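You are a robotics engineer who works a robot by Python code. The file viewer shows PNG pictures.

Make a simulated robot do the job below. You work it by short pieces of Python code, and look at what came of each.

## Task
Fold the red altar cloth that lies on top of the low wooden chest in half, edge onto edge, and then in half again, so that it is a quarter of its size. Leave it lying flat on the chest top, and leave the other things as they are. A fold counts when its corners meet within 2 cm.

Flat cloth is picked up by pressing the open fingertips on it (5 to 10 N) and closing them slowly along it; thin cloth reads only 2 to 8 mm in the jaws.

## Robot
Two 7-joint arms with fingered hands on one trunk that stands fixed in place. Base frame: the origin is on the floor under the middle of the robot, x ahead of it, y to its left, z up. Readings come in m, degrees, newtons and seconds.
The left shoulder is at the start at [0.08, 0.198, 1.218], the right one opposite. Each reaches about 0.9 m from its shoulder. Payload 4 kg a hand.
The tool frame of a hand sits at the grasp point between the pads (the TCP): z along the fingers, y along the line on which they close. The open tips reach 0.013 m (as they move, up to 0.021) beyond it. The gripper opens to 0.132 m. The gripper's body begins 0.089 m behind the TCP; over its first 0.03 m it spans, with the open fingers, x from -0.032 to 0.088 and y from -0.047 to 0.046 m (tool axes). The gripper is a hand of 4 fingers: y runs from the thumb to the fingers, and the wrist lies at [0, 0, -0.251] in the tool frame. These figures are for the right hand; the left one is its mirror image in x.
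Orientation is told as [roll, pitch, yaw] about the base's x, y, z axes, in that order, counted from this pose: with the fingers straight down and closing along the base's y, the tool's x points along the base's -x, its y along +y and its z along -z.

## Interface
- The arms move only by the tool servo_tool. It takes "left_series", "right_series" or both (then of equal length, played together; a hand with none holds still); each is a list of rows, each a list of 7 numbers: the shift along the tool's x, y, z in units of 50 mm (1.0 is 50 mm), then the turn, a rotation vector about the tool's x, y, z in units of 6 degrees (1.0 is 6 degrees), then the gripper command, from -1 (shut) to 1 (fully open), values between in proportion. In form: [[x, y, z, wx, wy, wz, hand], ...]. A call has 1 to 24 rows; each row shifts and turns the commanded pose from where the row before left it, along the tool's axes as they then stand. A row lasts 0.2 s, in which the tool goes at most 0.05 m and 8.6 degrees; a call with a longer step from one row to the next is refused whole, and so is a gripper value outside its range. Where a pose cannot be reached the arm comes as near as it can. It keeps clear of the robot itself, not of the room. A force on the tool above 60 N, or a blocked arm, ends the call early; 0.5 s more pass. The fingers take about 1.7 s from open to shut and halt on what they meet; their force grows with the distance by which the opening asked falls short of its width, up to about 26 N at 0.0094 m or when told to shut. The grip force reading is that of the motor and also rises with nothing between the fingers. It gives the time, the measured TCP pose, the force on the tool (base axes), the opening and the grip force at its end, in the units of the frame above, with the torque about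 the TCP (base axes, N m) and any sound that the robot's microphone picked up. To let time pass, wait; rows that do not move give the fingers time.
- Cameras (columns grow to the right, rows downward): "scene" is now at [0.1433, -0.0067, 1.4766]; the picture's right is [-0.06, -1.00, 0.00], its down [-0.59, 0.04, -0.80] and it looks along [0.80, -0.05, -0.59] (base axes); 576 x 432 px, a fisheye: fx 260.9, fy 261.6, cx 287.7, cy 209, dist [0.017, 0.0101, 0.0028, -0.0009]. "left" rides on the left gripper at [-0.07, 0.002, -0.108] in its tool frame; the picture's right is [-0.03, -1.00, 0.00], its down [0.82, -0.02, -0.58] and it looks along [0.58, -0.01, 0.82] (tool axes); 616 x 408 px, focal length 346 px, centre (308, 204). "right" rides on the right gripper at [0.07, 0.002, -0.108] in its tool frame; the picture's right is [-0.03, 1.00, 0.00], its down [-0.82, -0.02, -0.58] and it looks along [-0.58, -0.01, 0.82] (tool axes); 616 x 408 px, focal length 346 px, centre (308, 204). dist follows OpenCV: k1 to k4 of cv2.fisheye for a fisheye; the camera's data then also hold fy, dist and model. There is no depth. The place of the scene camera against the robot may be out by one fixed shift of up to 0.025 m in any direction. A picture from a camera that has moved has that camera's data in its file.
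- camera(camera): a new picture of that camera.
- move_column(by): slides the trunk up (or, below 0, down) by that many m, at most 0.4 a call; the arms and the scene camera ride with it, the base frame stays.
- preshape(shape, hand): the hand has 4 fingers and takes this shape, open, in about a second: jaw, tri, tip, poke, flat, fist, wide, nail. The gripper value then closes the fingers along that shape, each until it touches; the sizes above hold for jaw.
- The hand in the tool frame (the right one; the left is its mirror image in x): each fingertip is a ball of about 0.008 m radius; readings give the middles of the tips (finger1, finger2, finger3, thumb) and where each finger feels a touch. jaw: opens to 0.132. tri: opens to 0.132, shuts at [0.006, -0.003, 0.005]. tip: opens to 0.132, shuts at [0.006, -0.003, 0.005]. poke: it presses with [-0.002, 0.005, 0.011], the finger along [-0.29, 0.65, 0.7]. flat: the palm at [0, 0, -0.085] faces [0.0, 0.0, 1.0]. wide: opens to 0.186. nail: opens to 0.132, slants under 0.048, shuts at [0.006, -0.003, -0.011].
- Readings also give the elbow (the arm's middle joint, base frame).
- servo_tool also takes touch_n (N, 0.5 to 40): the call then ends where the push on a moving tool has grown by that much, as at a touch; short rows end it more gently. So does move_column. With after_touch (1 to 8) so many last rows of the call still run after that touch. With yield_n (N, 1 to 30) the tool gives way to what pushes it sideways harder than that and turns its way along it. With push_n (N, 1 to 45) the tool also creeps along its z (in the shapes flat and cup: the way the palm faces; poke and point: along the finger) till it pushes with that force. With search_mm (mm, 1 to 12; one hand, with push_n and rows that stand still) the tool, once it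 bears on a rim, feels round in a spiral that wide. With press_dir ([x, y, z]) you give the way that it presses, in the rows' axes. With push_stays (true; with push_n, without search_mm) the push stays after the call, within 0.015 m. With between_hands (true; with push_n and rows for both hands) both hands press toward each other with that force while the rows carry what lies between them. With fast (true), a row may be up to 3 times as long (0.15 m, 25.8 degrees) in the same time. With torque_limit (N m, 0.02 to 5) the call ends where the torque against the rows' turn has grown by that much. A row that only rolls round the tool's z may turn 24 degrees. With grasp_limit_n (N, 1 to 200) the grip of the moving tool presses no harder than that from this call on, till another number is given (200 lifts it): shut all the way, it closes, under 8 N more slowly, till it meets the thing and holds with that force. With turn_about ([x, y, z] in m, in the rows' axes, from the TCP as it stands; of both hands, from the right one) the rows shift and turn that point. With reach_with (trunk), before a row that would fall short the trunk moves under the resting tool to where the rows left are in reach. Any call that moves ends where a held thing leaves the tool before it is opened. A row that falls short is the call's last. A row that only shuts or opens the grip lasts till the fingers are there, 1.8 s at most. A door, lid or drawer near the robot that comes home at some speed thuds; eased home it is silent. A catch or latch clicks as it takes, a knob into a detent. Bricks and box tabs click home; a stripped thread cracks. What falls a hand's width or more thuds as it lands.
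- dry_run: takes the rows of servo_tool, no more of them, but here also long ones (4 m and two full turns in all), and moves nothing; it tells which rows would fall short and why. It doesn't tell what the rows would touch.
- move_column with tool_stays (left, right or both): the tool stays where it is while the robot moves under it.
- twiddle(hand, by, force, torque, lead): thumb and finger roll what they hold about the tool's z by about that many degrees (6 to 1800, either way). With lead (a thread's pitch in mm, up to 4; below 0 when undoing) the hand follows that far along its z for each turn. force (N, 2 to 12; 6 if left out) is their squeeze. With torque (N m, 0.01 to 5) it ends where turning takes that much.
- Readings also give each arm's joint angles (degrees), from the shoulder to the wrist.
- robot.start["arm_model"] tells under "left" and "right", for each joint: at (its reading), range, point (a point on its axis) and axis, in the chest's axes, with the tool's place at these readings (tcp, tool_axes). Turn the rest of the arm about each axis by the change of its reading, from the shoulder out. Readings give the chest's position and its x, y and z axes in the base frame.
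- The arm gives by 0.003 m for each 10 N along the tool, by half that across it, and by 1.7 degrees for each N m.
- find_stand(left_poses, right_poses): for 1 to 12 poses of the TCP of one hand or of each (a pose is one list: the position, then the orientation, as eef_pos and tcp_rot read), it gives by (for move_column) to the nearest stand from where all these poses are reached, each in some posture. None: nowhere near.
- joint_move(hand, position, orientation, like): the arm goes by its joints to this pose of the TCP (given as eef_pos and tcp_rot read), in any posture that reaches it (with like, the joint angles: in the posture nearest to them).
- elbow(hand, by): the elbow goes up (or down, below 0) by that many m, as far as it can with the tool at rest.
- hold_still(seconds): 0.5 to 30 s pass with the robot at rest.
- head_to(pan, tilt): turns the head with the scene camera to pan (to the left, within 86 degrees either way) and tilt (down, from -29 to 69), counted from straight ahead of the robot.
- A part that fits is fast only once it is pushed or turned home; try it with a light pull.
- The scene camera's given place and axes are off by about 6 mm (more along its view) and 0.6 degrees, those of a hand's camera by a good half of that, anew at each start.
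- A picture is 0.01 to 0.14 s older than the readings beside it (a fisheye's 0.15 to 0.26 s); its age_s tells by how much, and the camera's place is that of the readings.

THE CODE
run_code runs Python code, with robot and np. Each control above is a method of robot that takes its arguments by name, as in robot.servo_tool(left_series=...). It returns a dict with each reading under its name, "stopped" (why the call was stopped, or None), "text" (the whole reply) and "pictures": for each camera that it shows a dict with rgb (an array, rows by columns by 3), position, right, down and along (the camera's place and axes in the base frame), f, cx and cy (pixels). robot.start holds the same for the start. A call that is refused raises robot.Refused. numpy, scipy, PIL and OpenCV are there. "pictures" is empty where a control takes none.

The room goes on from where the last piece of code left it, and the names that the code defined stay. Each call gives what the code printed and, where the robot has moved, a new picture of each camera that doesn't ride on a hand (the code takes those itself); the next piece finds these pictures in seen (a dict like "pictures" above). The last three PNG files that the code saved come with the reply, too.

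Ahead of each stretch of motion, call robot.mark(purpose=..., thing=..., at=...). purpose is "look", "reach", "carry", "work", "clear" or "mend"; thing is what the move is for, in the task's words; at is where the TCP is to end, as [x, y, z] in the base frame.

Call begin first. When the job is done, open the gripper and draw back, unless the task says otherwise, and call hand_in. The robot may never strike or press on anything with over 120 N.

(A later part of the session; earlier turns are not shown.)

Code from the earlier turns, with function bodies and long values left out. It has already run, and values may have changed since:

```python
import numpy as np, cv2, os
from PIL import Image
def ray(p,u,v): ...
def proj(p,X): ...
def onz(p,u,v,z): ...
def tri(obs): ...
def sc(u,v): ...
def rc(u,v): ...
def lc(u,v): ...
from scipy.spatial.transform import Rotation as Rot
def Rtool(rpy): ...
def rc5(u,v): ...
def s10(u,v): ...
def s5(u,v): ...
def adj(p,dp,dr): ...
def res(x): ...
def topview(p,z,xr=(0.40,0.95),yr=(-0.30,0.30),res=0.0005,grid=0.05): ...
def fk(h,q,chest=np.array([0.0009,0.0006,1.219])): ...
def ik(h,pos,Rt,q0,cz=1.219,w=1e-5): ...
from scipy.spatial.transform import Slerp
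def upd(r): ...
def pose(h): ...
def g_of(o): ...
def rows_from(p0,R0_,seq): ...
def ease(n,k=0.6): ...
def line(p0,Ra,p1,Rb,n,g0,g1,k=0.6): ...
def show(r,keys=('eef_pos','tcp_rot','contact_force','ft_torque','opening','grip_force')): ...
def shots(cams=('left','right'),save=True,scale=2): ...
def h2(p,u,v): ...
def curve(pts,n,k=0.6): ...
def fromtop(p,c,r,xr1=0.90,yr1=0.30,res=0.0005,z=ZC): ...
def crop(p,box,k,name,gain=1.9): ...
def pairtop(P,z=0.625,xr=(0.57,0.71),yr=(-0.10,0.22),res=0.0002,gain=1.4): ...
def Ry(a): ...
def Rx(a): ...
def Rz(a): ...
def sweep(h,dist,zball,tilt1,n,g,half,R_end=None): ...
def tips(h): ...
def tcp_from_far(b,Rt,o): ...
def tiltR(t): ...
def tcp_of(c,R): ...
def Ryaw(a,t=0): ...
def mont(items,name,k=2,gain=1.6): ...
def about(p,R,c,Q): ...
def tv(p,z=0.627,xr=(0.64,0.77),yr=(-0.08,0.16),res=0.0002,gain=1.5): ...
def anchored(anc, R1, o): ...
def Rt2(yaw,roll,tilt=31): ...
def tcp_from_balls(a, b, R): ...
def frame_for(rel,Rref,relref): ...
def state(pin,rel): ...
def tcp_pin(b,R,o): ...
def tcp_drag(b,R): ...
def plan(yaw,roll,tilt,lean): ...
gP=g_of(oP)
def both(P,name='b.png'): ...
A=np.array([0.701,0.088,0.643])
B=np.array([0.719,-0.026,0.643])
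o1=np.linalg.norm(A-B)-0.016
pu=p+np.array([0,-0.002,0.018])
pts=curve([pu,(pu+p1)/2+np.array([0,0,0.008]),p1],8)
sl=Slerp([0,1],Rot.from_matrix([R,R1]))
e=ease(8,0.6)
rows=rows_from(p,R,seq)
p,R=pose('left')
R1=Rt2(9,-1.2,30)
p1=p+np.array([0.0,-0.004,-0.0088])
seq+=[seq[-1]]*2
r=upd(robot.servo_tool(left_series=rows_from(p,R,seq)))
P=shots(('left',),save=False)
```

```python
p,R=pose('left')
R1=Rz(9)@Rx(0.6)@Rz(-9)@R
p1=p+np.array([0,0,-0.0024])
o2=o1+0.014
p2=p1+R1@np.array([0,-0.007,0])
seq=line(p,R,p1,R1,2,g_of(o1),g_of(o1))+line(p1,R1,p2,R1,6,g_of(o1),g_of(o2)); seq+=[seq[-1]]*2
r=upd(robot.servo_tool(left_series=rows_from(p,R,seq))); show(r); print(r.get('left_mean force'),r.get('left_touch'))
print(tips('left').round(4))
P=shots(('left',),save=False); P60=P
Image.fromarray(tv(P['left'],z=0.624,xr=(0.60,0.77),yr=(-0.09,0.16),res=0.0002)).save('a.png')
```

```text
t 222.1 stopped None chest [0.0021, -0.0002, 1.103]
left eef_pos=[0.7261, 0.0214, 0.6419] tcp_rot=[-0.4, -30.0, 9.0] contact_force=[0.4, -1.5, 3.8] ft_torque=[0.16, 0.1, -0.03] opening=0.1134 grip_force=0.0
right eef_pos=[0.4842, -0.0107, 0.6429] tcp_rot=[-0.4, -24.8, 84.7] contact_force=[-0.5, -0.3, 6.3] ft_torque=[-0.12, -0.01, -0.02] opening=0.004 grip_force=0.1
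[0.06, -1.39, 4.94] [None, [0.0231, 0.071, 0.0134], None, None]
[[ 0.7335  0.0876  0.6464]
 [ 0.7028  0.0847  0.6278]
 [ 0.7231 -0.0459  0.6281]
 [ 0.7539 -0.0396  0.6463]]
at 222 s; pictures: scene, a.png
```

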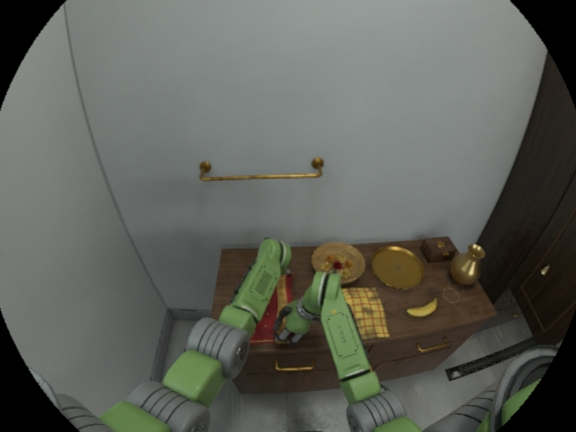

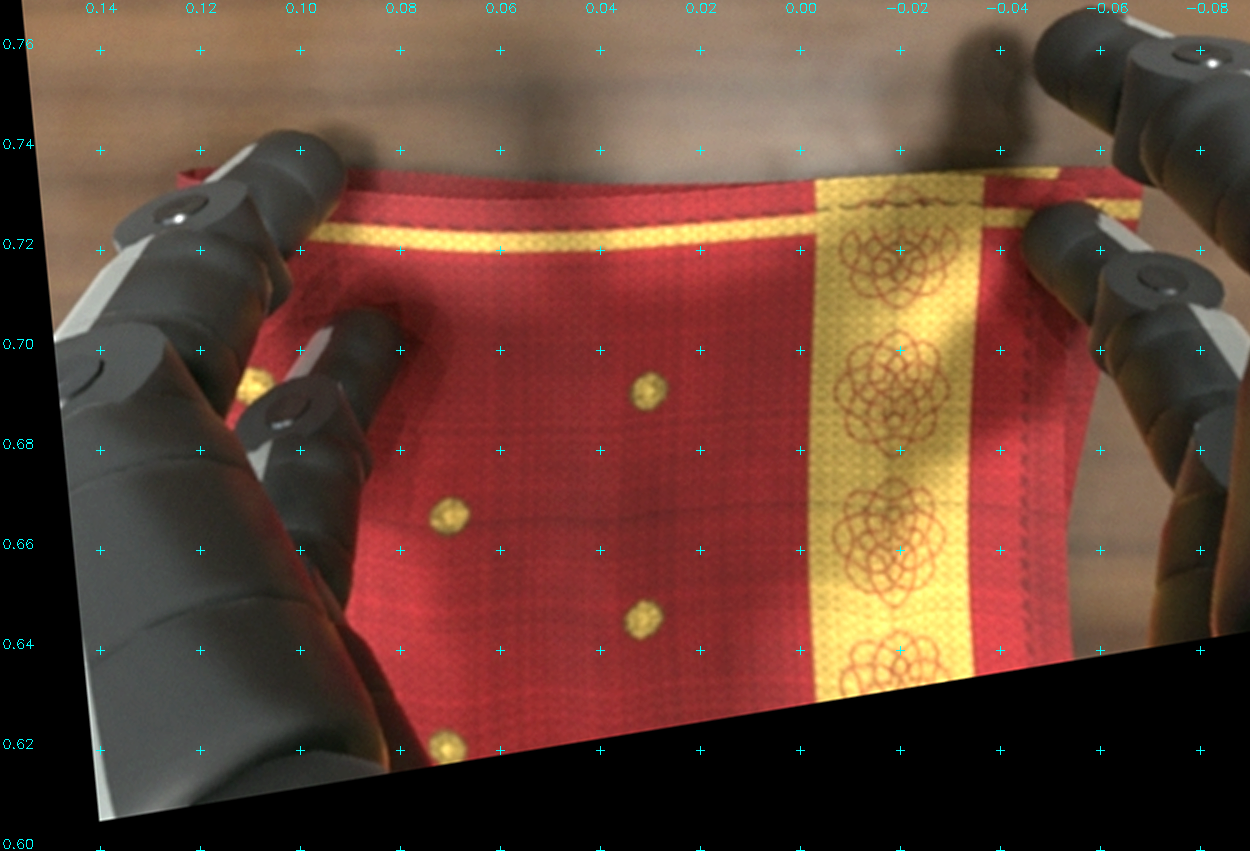

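```python
pl,Rl=pose('left'); pr,Rr=pose('right')
RM=Ryaw(86,0)
def goto_hover(yl,yr,zh=0.72,xl=0.602,xr=0.593,n=12):
    oL=o2; oR=0.004
    plu=pl+np.array([0,0,0.024]); pru=pr+np.array([0,0,0.022])
    sL=line(pl,Rl,plu,Rl,2,g_of(oL),g_of(oL),k=0.3); sR=line(pr,Rr,pru,Rr,2,gP,gP,k=0.3)
    tl=np.array([xl,yl,zh]); tr=np.array([xr,yr,zh])
    e=ease(n,0.6)
    cl=curve([plu,plu+np.array([-0.02,0.025,0.04]),tl],n); cr=curve([pru,pru+np.array([0.02,-0.015,0.035]),tr],n)
    sl=Slerp([0,1],Rot.from_matrix([Rl,RM])); sr=Slerp([0,1],Rot.from_matrix([Rr,RM]))
    g38=g_of(0.038)
    sL+=[(cl[i],sl(min(e[i],1)).as_matrix(),g_of(oL)+(g38-g_of(oL))*e[i]) for i in range(n)]
    sR+=[(cr[i],sr(min(e[i],1)).as_matrix(),gP+(g38-gP)*e[i]) for i in range(n)]
    return sL,sR
sL,sR=goto_hover(0.102,-0.022,n=14)
rl=rows_from(pl,Rl,sL); rr=rows_from(pr,Rr,sR)
print(np.max(np.linalg.norm(np.array(rl)[:,3:6],axis=1))*6)
print(robot.dry_run(left_series=rl,right_series=rr)['text'])
# the whole of the second fold, coarsely
def ext(s,pts): return s+[(np.array(p),R,-1) for p,R in pts]
L=ext([sL[1],sL[5],sL[8],sL[11],sL[-1]],[((0.602,0.102,0.64),RM),((0.61,0.102,0.70),RM),((0.665,0.098,0.775),Ryaw(86,10)),((0.62,0.101,0.72),Ryaw(86,20)),((0.57,0.104,0.67),Ryaw(86,35)),((0.53,0.107,0.645),Ryaw(86,45)),((0.49,0.107,0.69),Ryaw(86,45))])
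Rr_=ext([sR[1],sR[5],sR[8],sR[11],sR[-1]],[((0.593,-0.022,0.64),RM),((0.601,-0.022,0.70),RM),((0.656,-0.026,0.775),Ryaw(86,10)),((0.611,-0.023,0.72),Ryaw(86,20)),((0.561,-0.02,0.67),Ryaw(86,35)),((0.521,-0.017,0.645),Ryaw(86,45)),((0.481,-0.017,0.69),Ryaw(86,45))])
print(robot.dry_run(left_series=rows_from(pl,Rl,L),right_series=rows_from(pr,Rr,Rr_))['text'])
```

```text
7.567687177936911
every row is in reach
left fingertips at the last pose, as now bent (base frame): [[0.538, 0.126, 0.712], [0.534, 0.09, 0.713], [0.665, 0.081, 0.713], [0.667, 0.117, 0.713]]
right fingertips at the last pose, as now bent (base frame): [[0.582, -0.04, 0.712], [0.584, -0.004, 0.713], [0.604, -0.005, 0.713], [0.601, -0.041, 0.712]]
every row is in reach
left fingertips at the last pose, as now bent (base frame): [[0.448, 0.13, 0.639], [0.445, 0.094, 0.636], [0.538, 0.086, 0.73], [0.539, 0.122, 0.73]]
right fingertips at the last pose, as now bent (base frame): [[0.476, -0.034, 0.676], [0.478, 0.001, 0.678], [0.492, 0.0, 0.692], [0.49, -0.036, 0.69]]
at 222 s; pictures: scene
```

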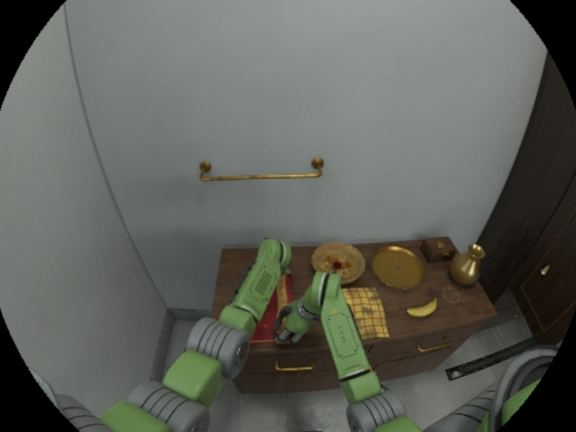

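```python
sL,sR=goto_hover(0.114,-0.034,zh=0.725,n=14)
robot.mark(purpose='reach',thing='red altar cloth',at=[0.602,0.10,0.64])
r=upd(robot.servo_tool(left_series=rows_from(pl,Rl,sL),right_series=rows_from(pr,Rr,sR))); show(r)
print(r['left_joint angles'],r['right_joint angles'],r['left_elbow'],r['right_elbow'])
P=shots(('left','right','scene'),save=False); P61=P
a=tv(P['left'],z=0.624,xr=(0.43,0.77),yr=(-0.09,0.17),res=0.0003); b=tv(P['right'],z=0.624,xr=(0.43,0.77),yr=(-0.09,0.17),res=0.0003)
Image.fromarray(np.hstack([a,b])).save('a.png')
Image.fromarray(np.vstack([P['left']['rgb'],P['right']['rgb']])).resize((1232,1632),Image.BICUBIC).point(lambda v:min(255,int(v*1.4))).save('lr.png')
crop(P['scene'],(170,200,400,380),5,'s.png',gain=1.3)
```

```text
t 226.4 stopped None chest [0.0036, 0.0002, 1.1048]
left eef_pos=[0.5987, 0.1161, 0.7223] tcp_rot=[0.1, 0.3, 86.1] contact_force=[0.5, -0.4, 0.5] ft_torque=[0.01, -0.02, -0.03] opening=0.0381 grip_force=0.1
right eef_pos=[0.5936, -0.0346, 0.723] tcp_rot=[0.2, -0.4, 86.0] contact_force=[0.5, -1.0, -0.2] ft_torque=[-0.02, 0.02, 0.01] opening=0.0367 grip_force=0.0
[-8.8, 16.7, 57.1, 31.5, 131.3, 133.1, -44.1] [-17.5, 21.9, 48.6, 35.7, 130.4, 134.6, -28.4] [0.2941, 0.1636, 0.9321] [0.3019, -0.127, 0.9229]
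at 226 s; pictures: scene, a.png, lr.png, s.png
```

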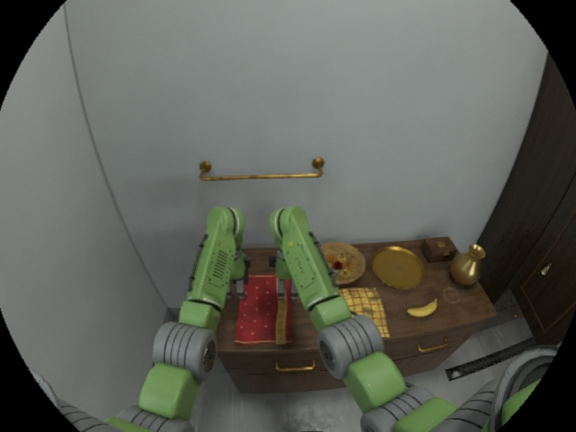

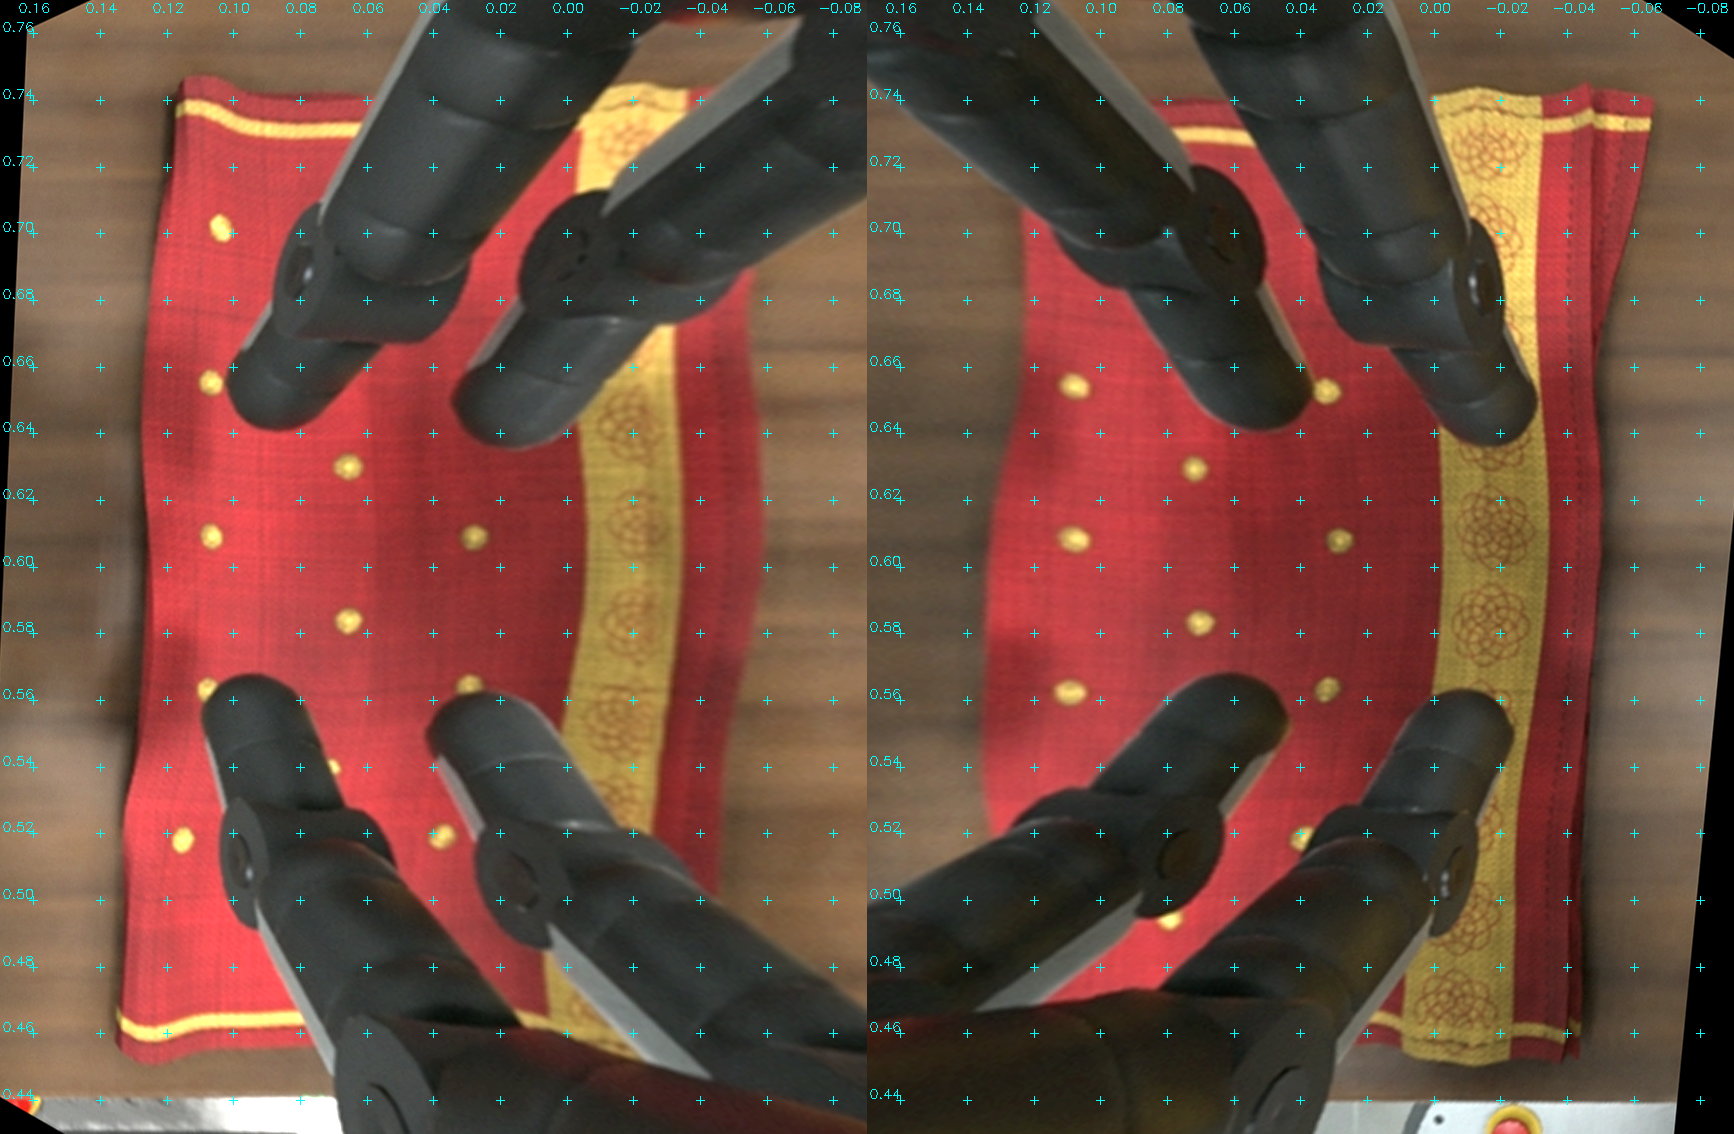

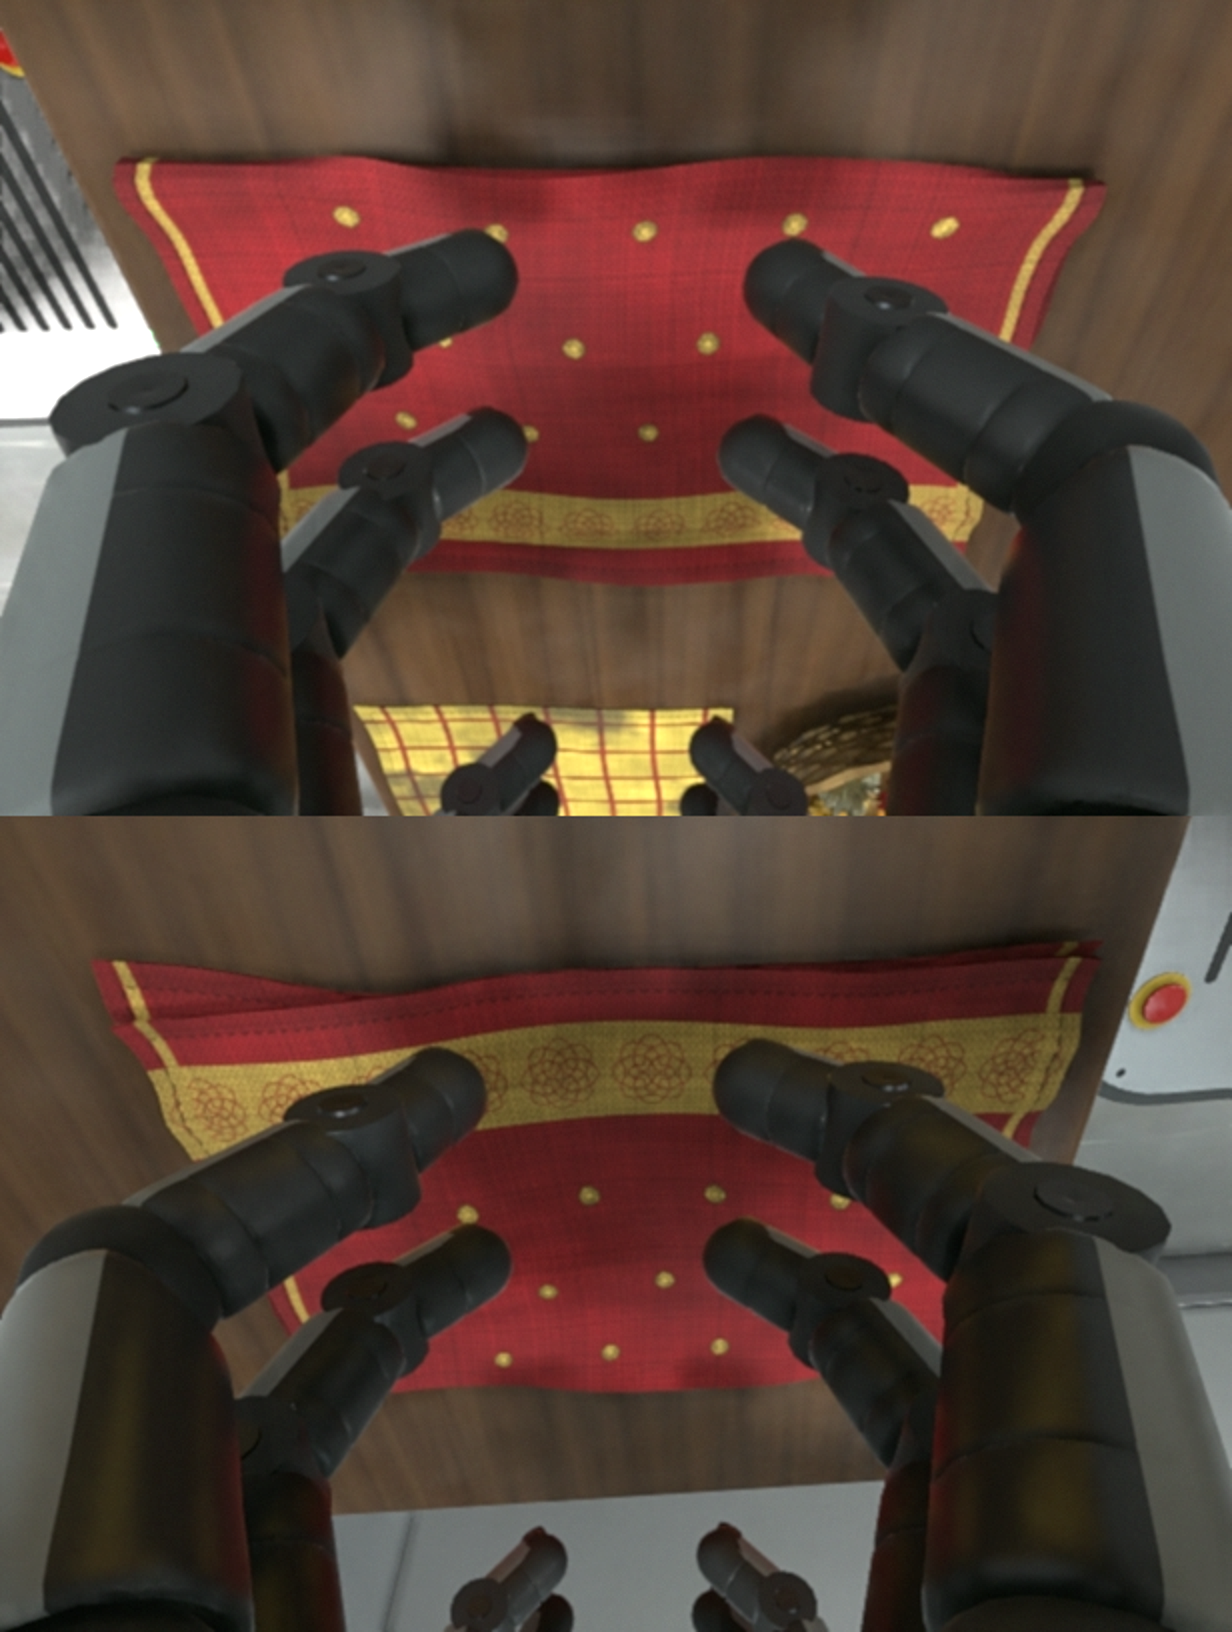

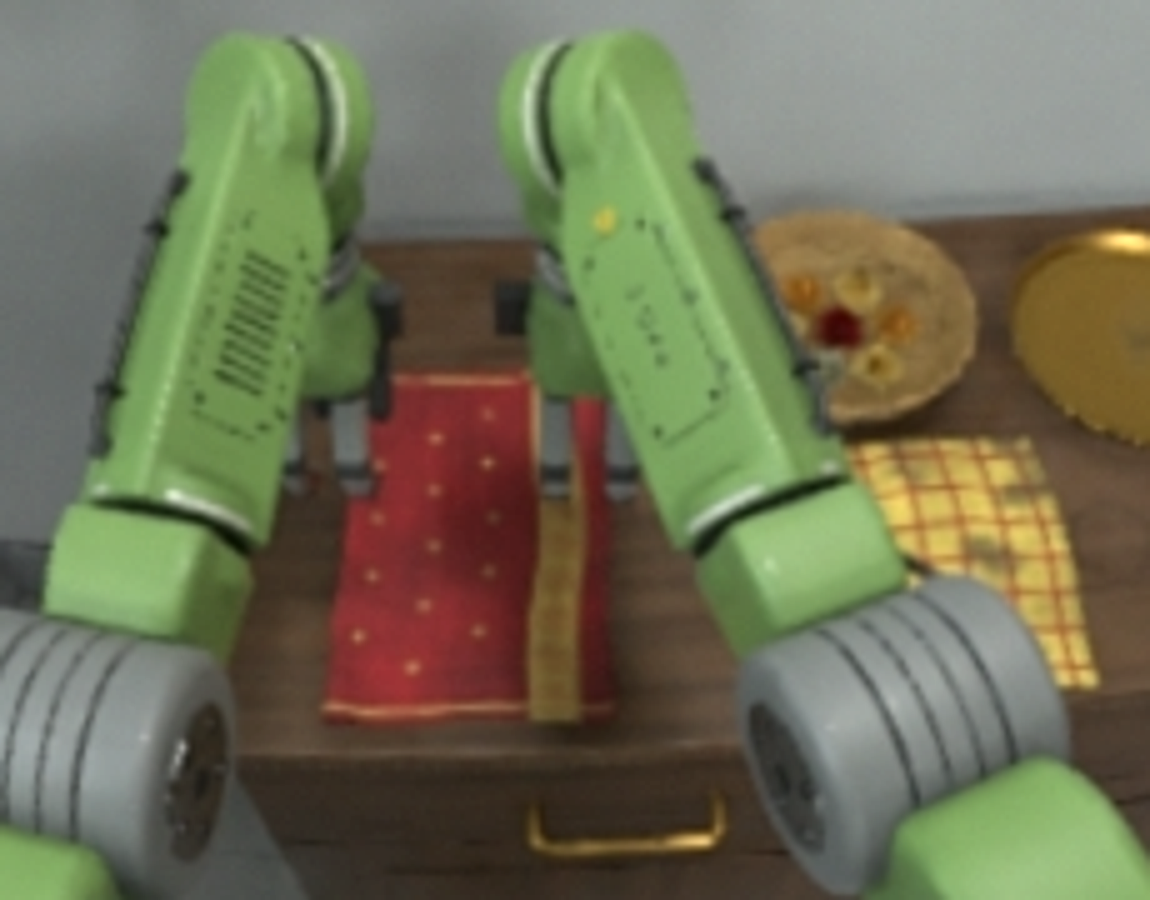

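```python
pl,Rl=pose('left'); pr,Rr=pose('right')
RM=Ryaw(88,0); g50=g_of(0.050); g38=g_of(0.038)
tl=np.array([0.5995,0.101,0.650]); tr=np.array([0.598,-0.021,0.650])
sL=line(pl,Rl,tl,RM,6,g38,g50); sR=line(pr,Rr,tr,RM,6,g38,g50)
rl=rows_from(pl,Rl,sL); rr=rows_from(pr,Rr,sR)
print(robot.dry_run(left_series=rl,right_series=rr)['text'])
r=upd(robot.servo_tool(left_series=rl,right_series=rr)); show(r)
print(tips('left').round(4)); print(tips('right').round(4))
P=shots(('left','right','scene'),save=False); P62=P
from PIL import ImageDraw
ims=[]
for h in ['left','right']:
    im=Image.fromarray(P[h]['rgb']).resize((1232,816),Image.BICUBIC).point(lambda v:min(255,int(v*1.6))); d=ImageDraw.Draw(im)
    for t in tips(h):
        u,v=proj(P[h],t)[0]; dist=np.dot(t-P[h]['position'],P[h]['along']); rr_=0.008*P[h]['f']/dist
        u=(u+0.5)*2;v=(v+0.5)*2
        d.ellipse([u-2*rr_,v-2*rr_,u+2*rr_,v+2*rr_],outline=(0,255,0))
    ims.append(np.array(im))
Image.fromarray(np.vstack(ims)).save('lr.png')
a=tv(P['left'],z=0.627,xr=(0.50,0.70),yr=(-0.07,0.15),res=0.00025); b=tv(P['right'],z=0.627,xr=(0.50,0.70),yr=(-0.07,0.15),res=0.00025)
Image.fromarray(np.hstack([a,b])).save('a.png')
crop(P['scene'],(170,200,400,380),5,'s.png',gain=1.3)
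```

```text
every row is in reach
left fingertips at the last pose, as now bent (base frame): [[0.575, 0.119, 0.645], [0.574, 0.083, 0.645], [0.628, 0.081, 0.645], [0.629, 0.117, 0.645]]
right fingertips at the last pose, as now bent (base frame): [[0.57, -0.038, 0.643], [0.571, -0.002, 0.644], [0.625, -0.004, 0.645], [0.624, -0.04, 0.645]]
t 228.1 stopped None chest [0.0038, 0.0001, 1.1052]
left eef_pos=[0.6014, 0.1006, 0.6506] tcp_rot=[-0.1, 0.0, 88.2] contact_force=[-0.4, 0.1, -0.1] ft_torque=[-0.02, -0.03, 0.0] opening=0.0497 grip_force=0.0
right eef_pos=[0.5977, -0.0213, 0.6482] tcp_rot=[-0.1, -0.1, 87.6] contact_force=[-0.1, -0.2, -0.7] ft_torque=[-0.03, 0.05, -0.03] opening=0.0489 grip_force=0.0
[[0.5685 0.1187 0.6448]
 [0.5674 0.084  0.6447]
 [0.6336 0.082  0.646 ]
 [0.635  0.1186 0.6453]]
[[ 0.5651 -0.0384  0.6421]
 [ 0.5658 -0.0018  0.6428]
 [ 0.6309 -0.0042  0.6424]
 [ 0.6303 -0.0407  0.6426]]
at 228 s; pictures: scene, lr.png, a.png, s.png
```

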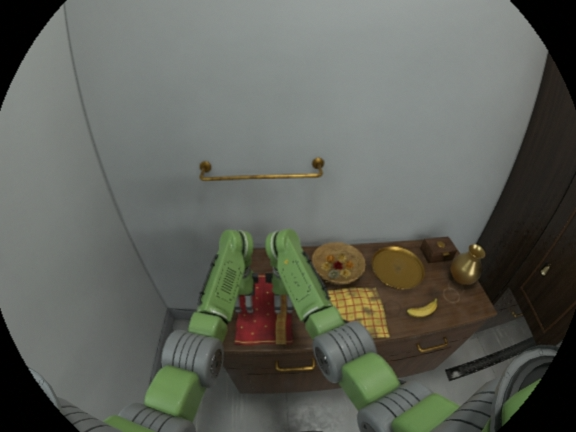

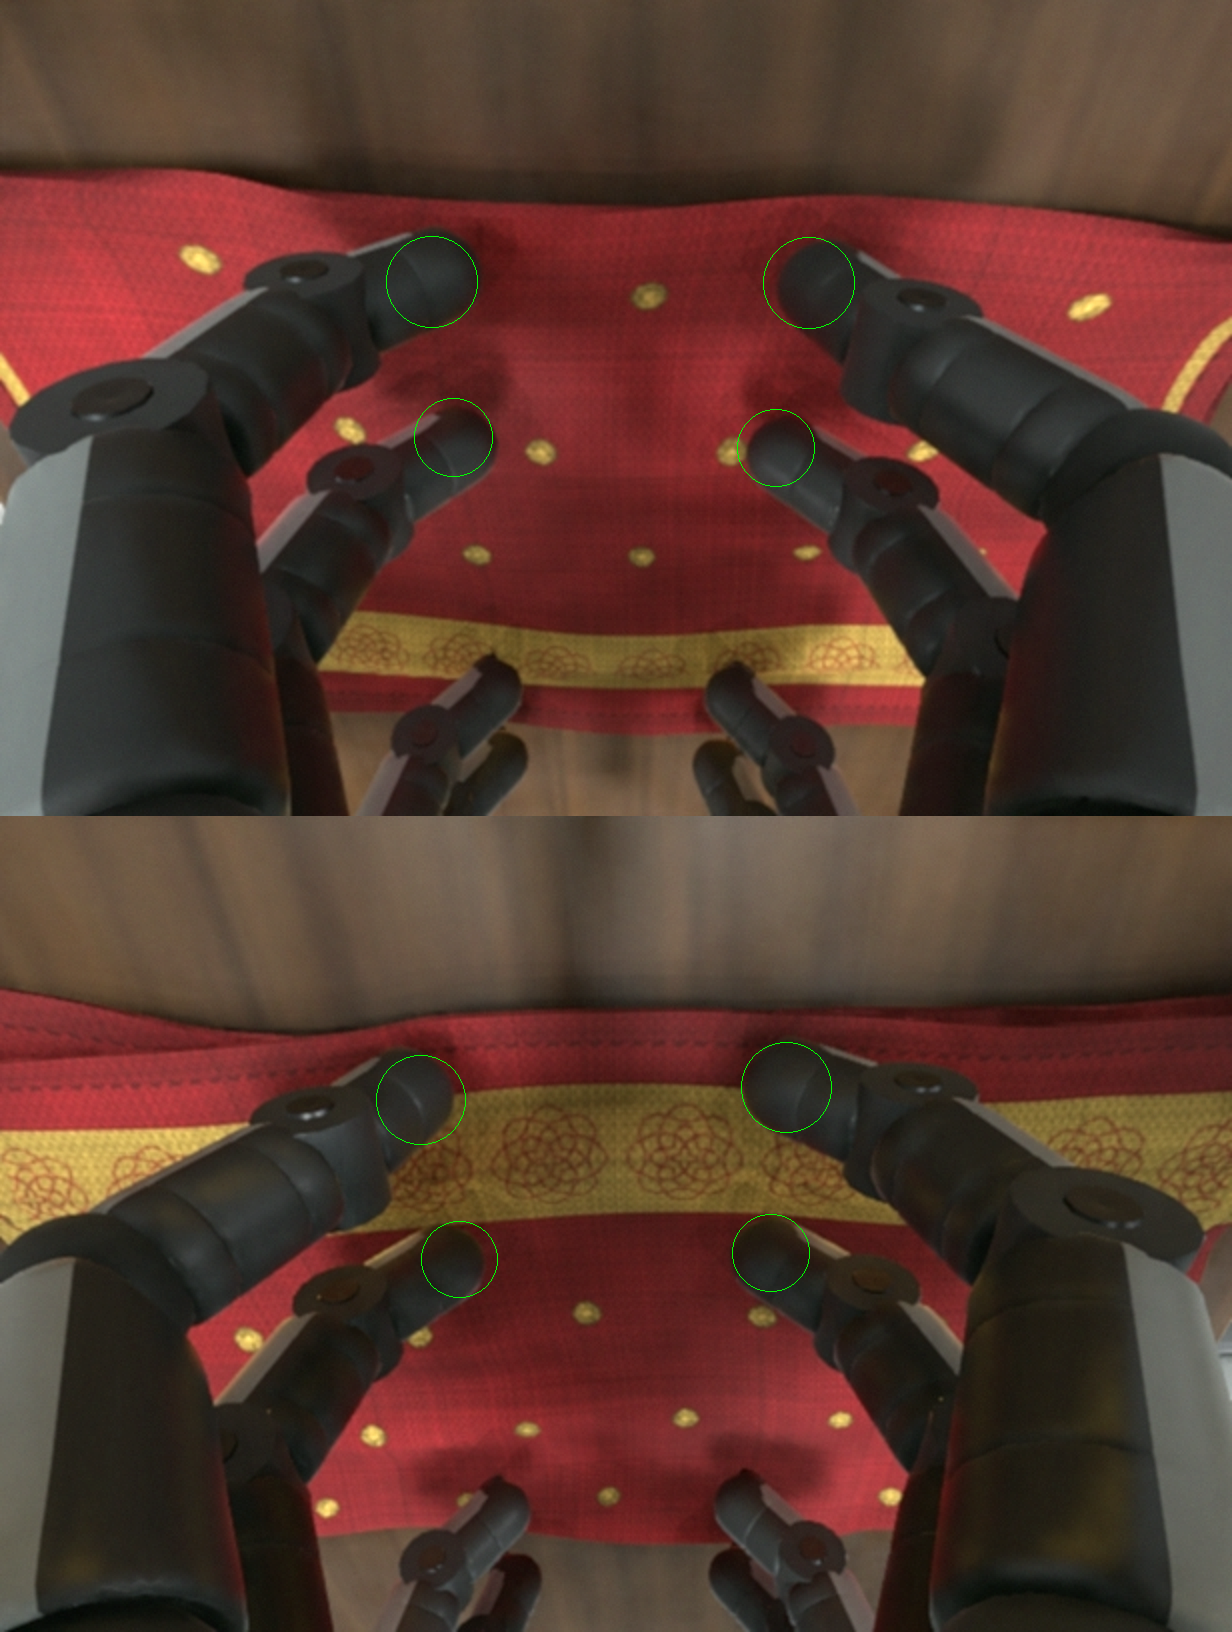

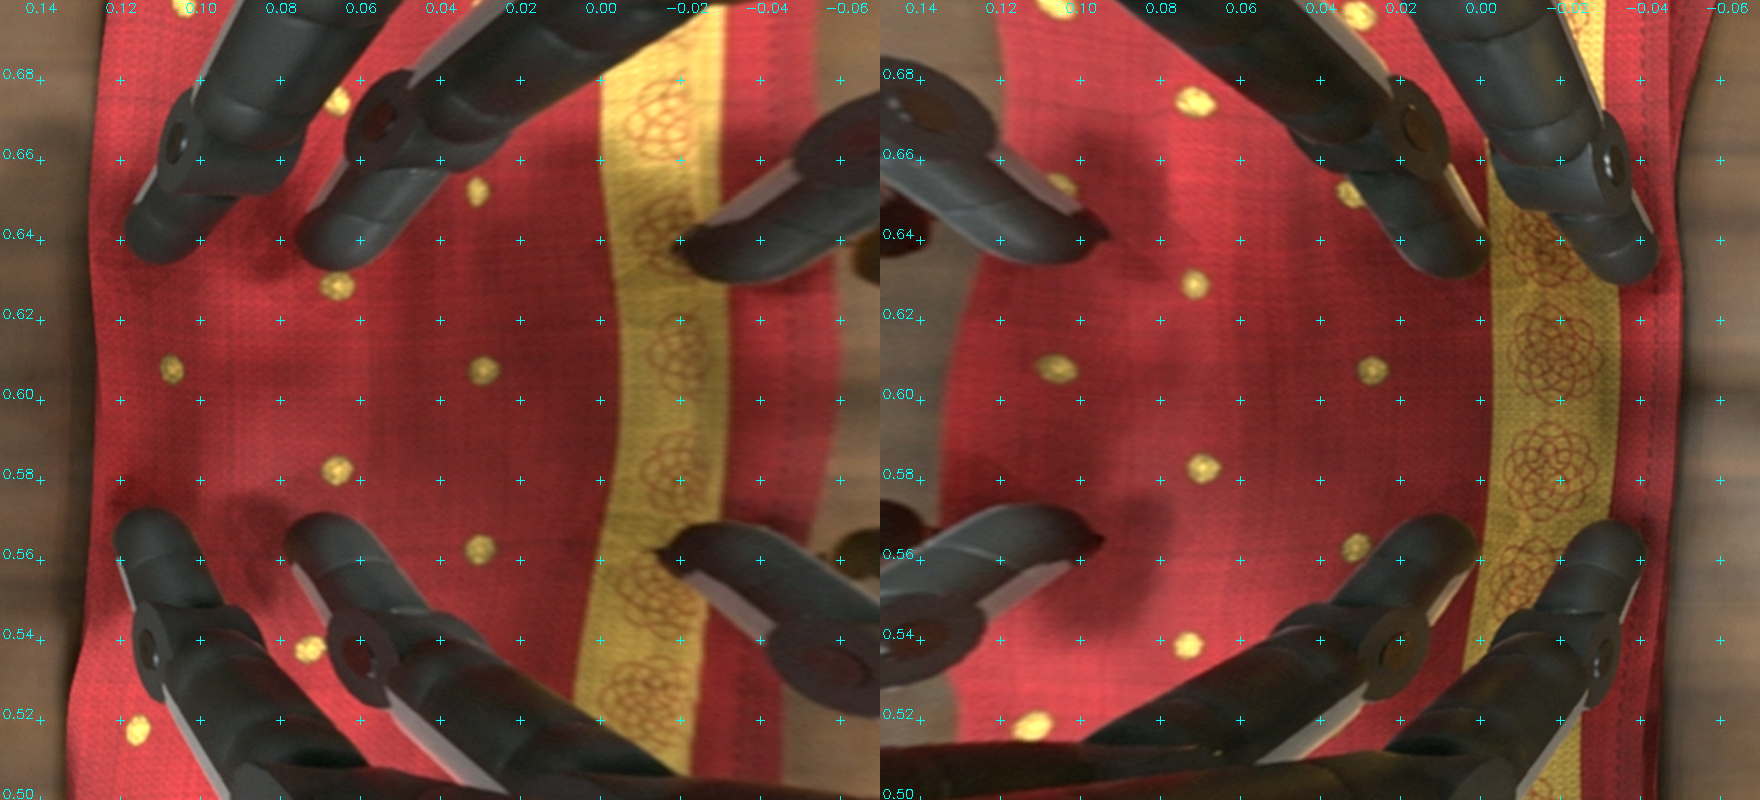

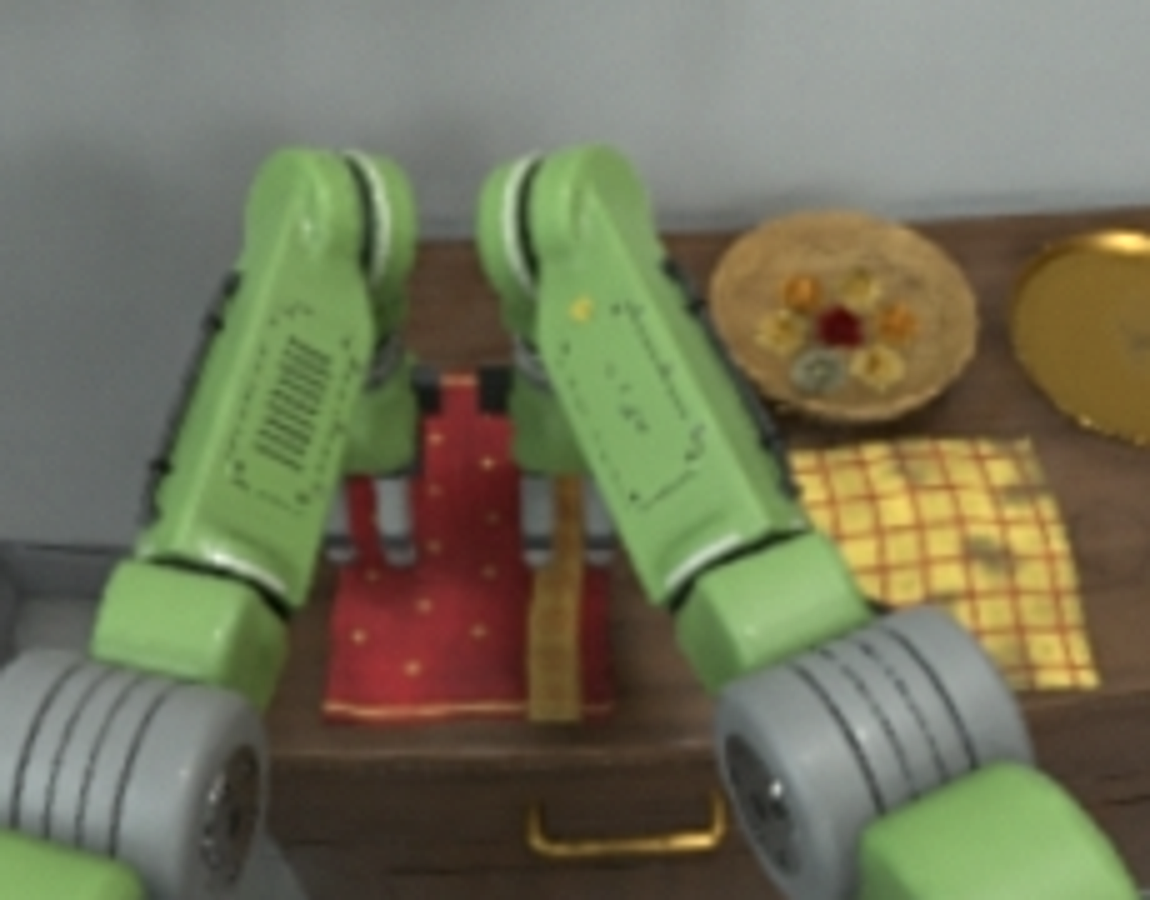

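```python
pl,Rl=pose('left'); pr,Rr=pose('right')
tl=np.array([0.5968,0.1005,0.640]); tr=np.array([0.5967,-0.021,0.639])
sL=line(pl,Rl,tl,RM,3,g50,g50); sR=line(pr,Rr,tr,RM,3,g50,g50)
r=upd(robot.servo_tool(left_series=rows_from(pl,Rl,sL),right_series=rows_from(pr,Rr,sR))); show(r)
rows=[[0,0,0,0,0,0,g50]]*5
r=upd(robot.servo_tool(left_series=rows,right_series=rows,push_n=7)); show(r)
print(r.get('left_mean force'),r.get('right_mean force')); print(r['left_touch'],r['right_touch'])
print(tips('left').round(4)); print(tips('right').round(4))
P=shots(('left','right'),save=False); P63=P
Image.fromarray(np.vstack([P['left']['rgb'],P['right']['rgb']])).resize((1232,1632),Image.BICUBIC).point(lambda v:min(255,int(v*1.6))).save('lr.png')
```

```text
t 229.1 stopped None chest [0.0036, 0.0001, 1.1052]
left eef_pos=[0.5962, 0.1012, 0.6405] tcp_rot=[-0.1, 0.1, 87.7] contact_force=[-1.1, 0.0, 0.7] ft_torque=[-0.02, 0.01, 0.0] opening=0.0497 grip_force=0.0
right eef_pos=[0.5951, -0.0216, 0.6403] tcp_rot=[0.0, 0.4, 88.0] contact_force=[-0.3, -0.5, -0.6] ft_torque=[0.05, 0.0, 0.02] opening=0.0489 grip_force=0.1
t 230.3 stopped None chest [0.0016, -0.0001, 1.1048]
left eef_pos=[0.5975, 0.1003, 0.6351] tcp_rot=[-0.2, 0.2, 87.7] contact_force=[-0.6, 1.4, 6.7] ft_torque=[-0.05, 0.14, -0.06] opening=0.0499 grip_force=0.0
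right eef_pos=[0.5961, -0.0204, 0.6347] tcp_rot=[0.0, 0.4, 88.0] contact_force=[-0.9, 0.1, 6.9] ft_torque=[-0.07, 0.1, -0.03] opening=0.0491 grip_force=0.1
[-0.31, 0.6, 3.26] [-0.33, -0.53, 3.89]
Traceback (most recent call last):
  File "code113", line 7, in <module>
    print(r.get('left_mean force'),r.get('right_mean force')); print(r['left_touch'],r['right_touch'])
                                                                     ~^^^^^^^^^^^^^^
KeyError: 'left_touch'
at 230 s; pictures: scene
```

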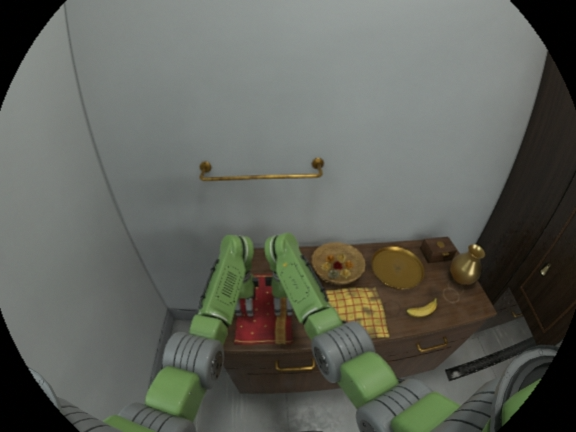

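```python
print(r['text'][:1800])
print(tips('left').round(4)); print(tips('right').round(4))
P=shots(('left','right'),save=False); P63=P
Image.fromarray(np.vstack([P['left']['rgb'],P['right']['rgb']])).resize((1232,1632),Image.BICUBIC).point(lambda v:min(255,int(v*1.6))).save('lr.png')
a=tv(P['left'],z=0.627,xr=(0.53,0.67),yr=(-0.07,0.15),res=0.00025); b=tv(P['right'],z=0.627,xr=(0.53,0.67),yr=(-0.07,0.15),res=0.00025)
Image.fromarray(np.hstack([a,b])).save('a.png')
```

```text
time_s: 230.3
left_eef_pos: [0.5975, 0.1003, 0.6351]
left_tcp_rot: [-0.2, 0.2, 87.7]
left_contact_force: [-0.6, 1.4, 6.7]
left_mean force: [-0.31, 0.6, 3.26]
left_ft_torque: [-0.05, 0.14, -0.06]
left_opening: 0.0499
left_grip_force: 0.0
left_shape: jaw
left_fingertips: [[-0.0171, 0.0335, 0.0057], [0.0177, 0.0335, 0.0058], [0.0176, -0.0328, 0.0047], [-0.019, -0.033, 0.0054]]
left_joint angles: [-10.6, 18.2, 43.4, 33.3, 141.1, 116.5, -30.7]
left_elbow: [0.2963, 0.1588, 0.8936]
right_eef_pos: [0.5961, -0.0204, 0.6347]
right_tcp_rot: [0.0, 0.4, 88.0]
right_contact_force: [-0.9, 0.1, 6.9]
right_mean force: [-0.33, -0.53, 3.89]
right_ft_torque: [-0.07, 0.1, -0.03]
right_opening: 0.0491
right_grip_force: 0.1
right_shape: jaw
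right_fingertips: [[0.017, 0.0333, 0.0053], [-0.0181, 0.0327, 0.0054], [-0.018, -0.0326, 0.005], [0.018, -0.0334, 0.0056]]
right_joint angles: [-19.1, 27.0, 31.7, 36.2, 140.6, 116.6, -17.9]
right_elbow: [0.3059, -0.1203, 0.8977]
left joints allow a turn about the tool's z of: [150.0, -210.0]
right joints allow a turn about the tool's z of: [190.0, -160.0]
trunk travel left (down, up): [-0.513, 0.327]
chest position: [0.0016, -0.0001, 1.1048]
chest axes: [[1.0, -0.0001, -0.0014], [0.0001, 1.0, -0.0001], [0.0014, 0.0001, 1.0]]
head pan, tilt: [-3.5, 36.4]
[[0.5647 0.1187 0.6292]
 [0.5633 0.0839 0.6292]
 [0.6296 0.0814 0.6306]
 [0.6313 0.1179 0.6297]]
[[ 0.5622 -0.0363  0.6295]
 [ 0.5641 -0.0012  0.6292]
 [ 0.6293 -0.0036  0.6296]
 [ 0.6289 -0.0396  0.6292]]
at 230 s; pictures: lr.png, a.png
```

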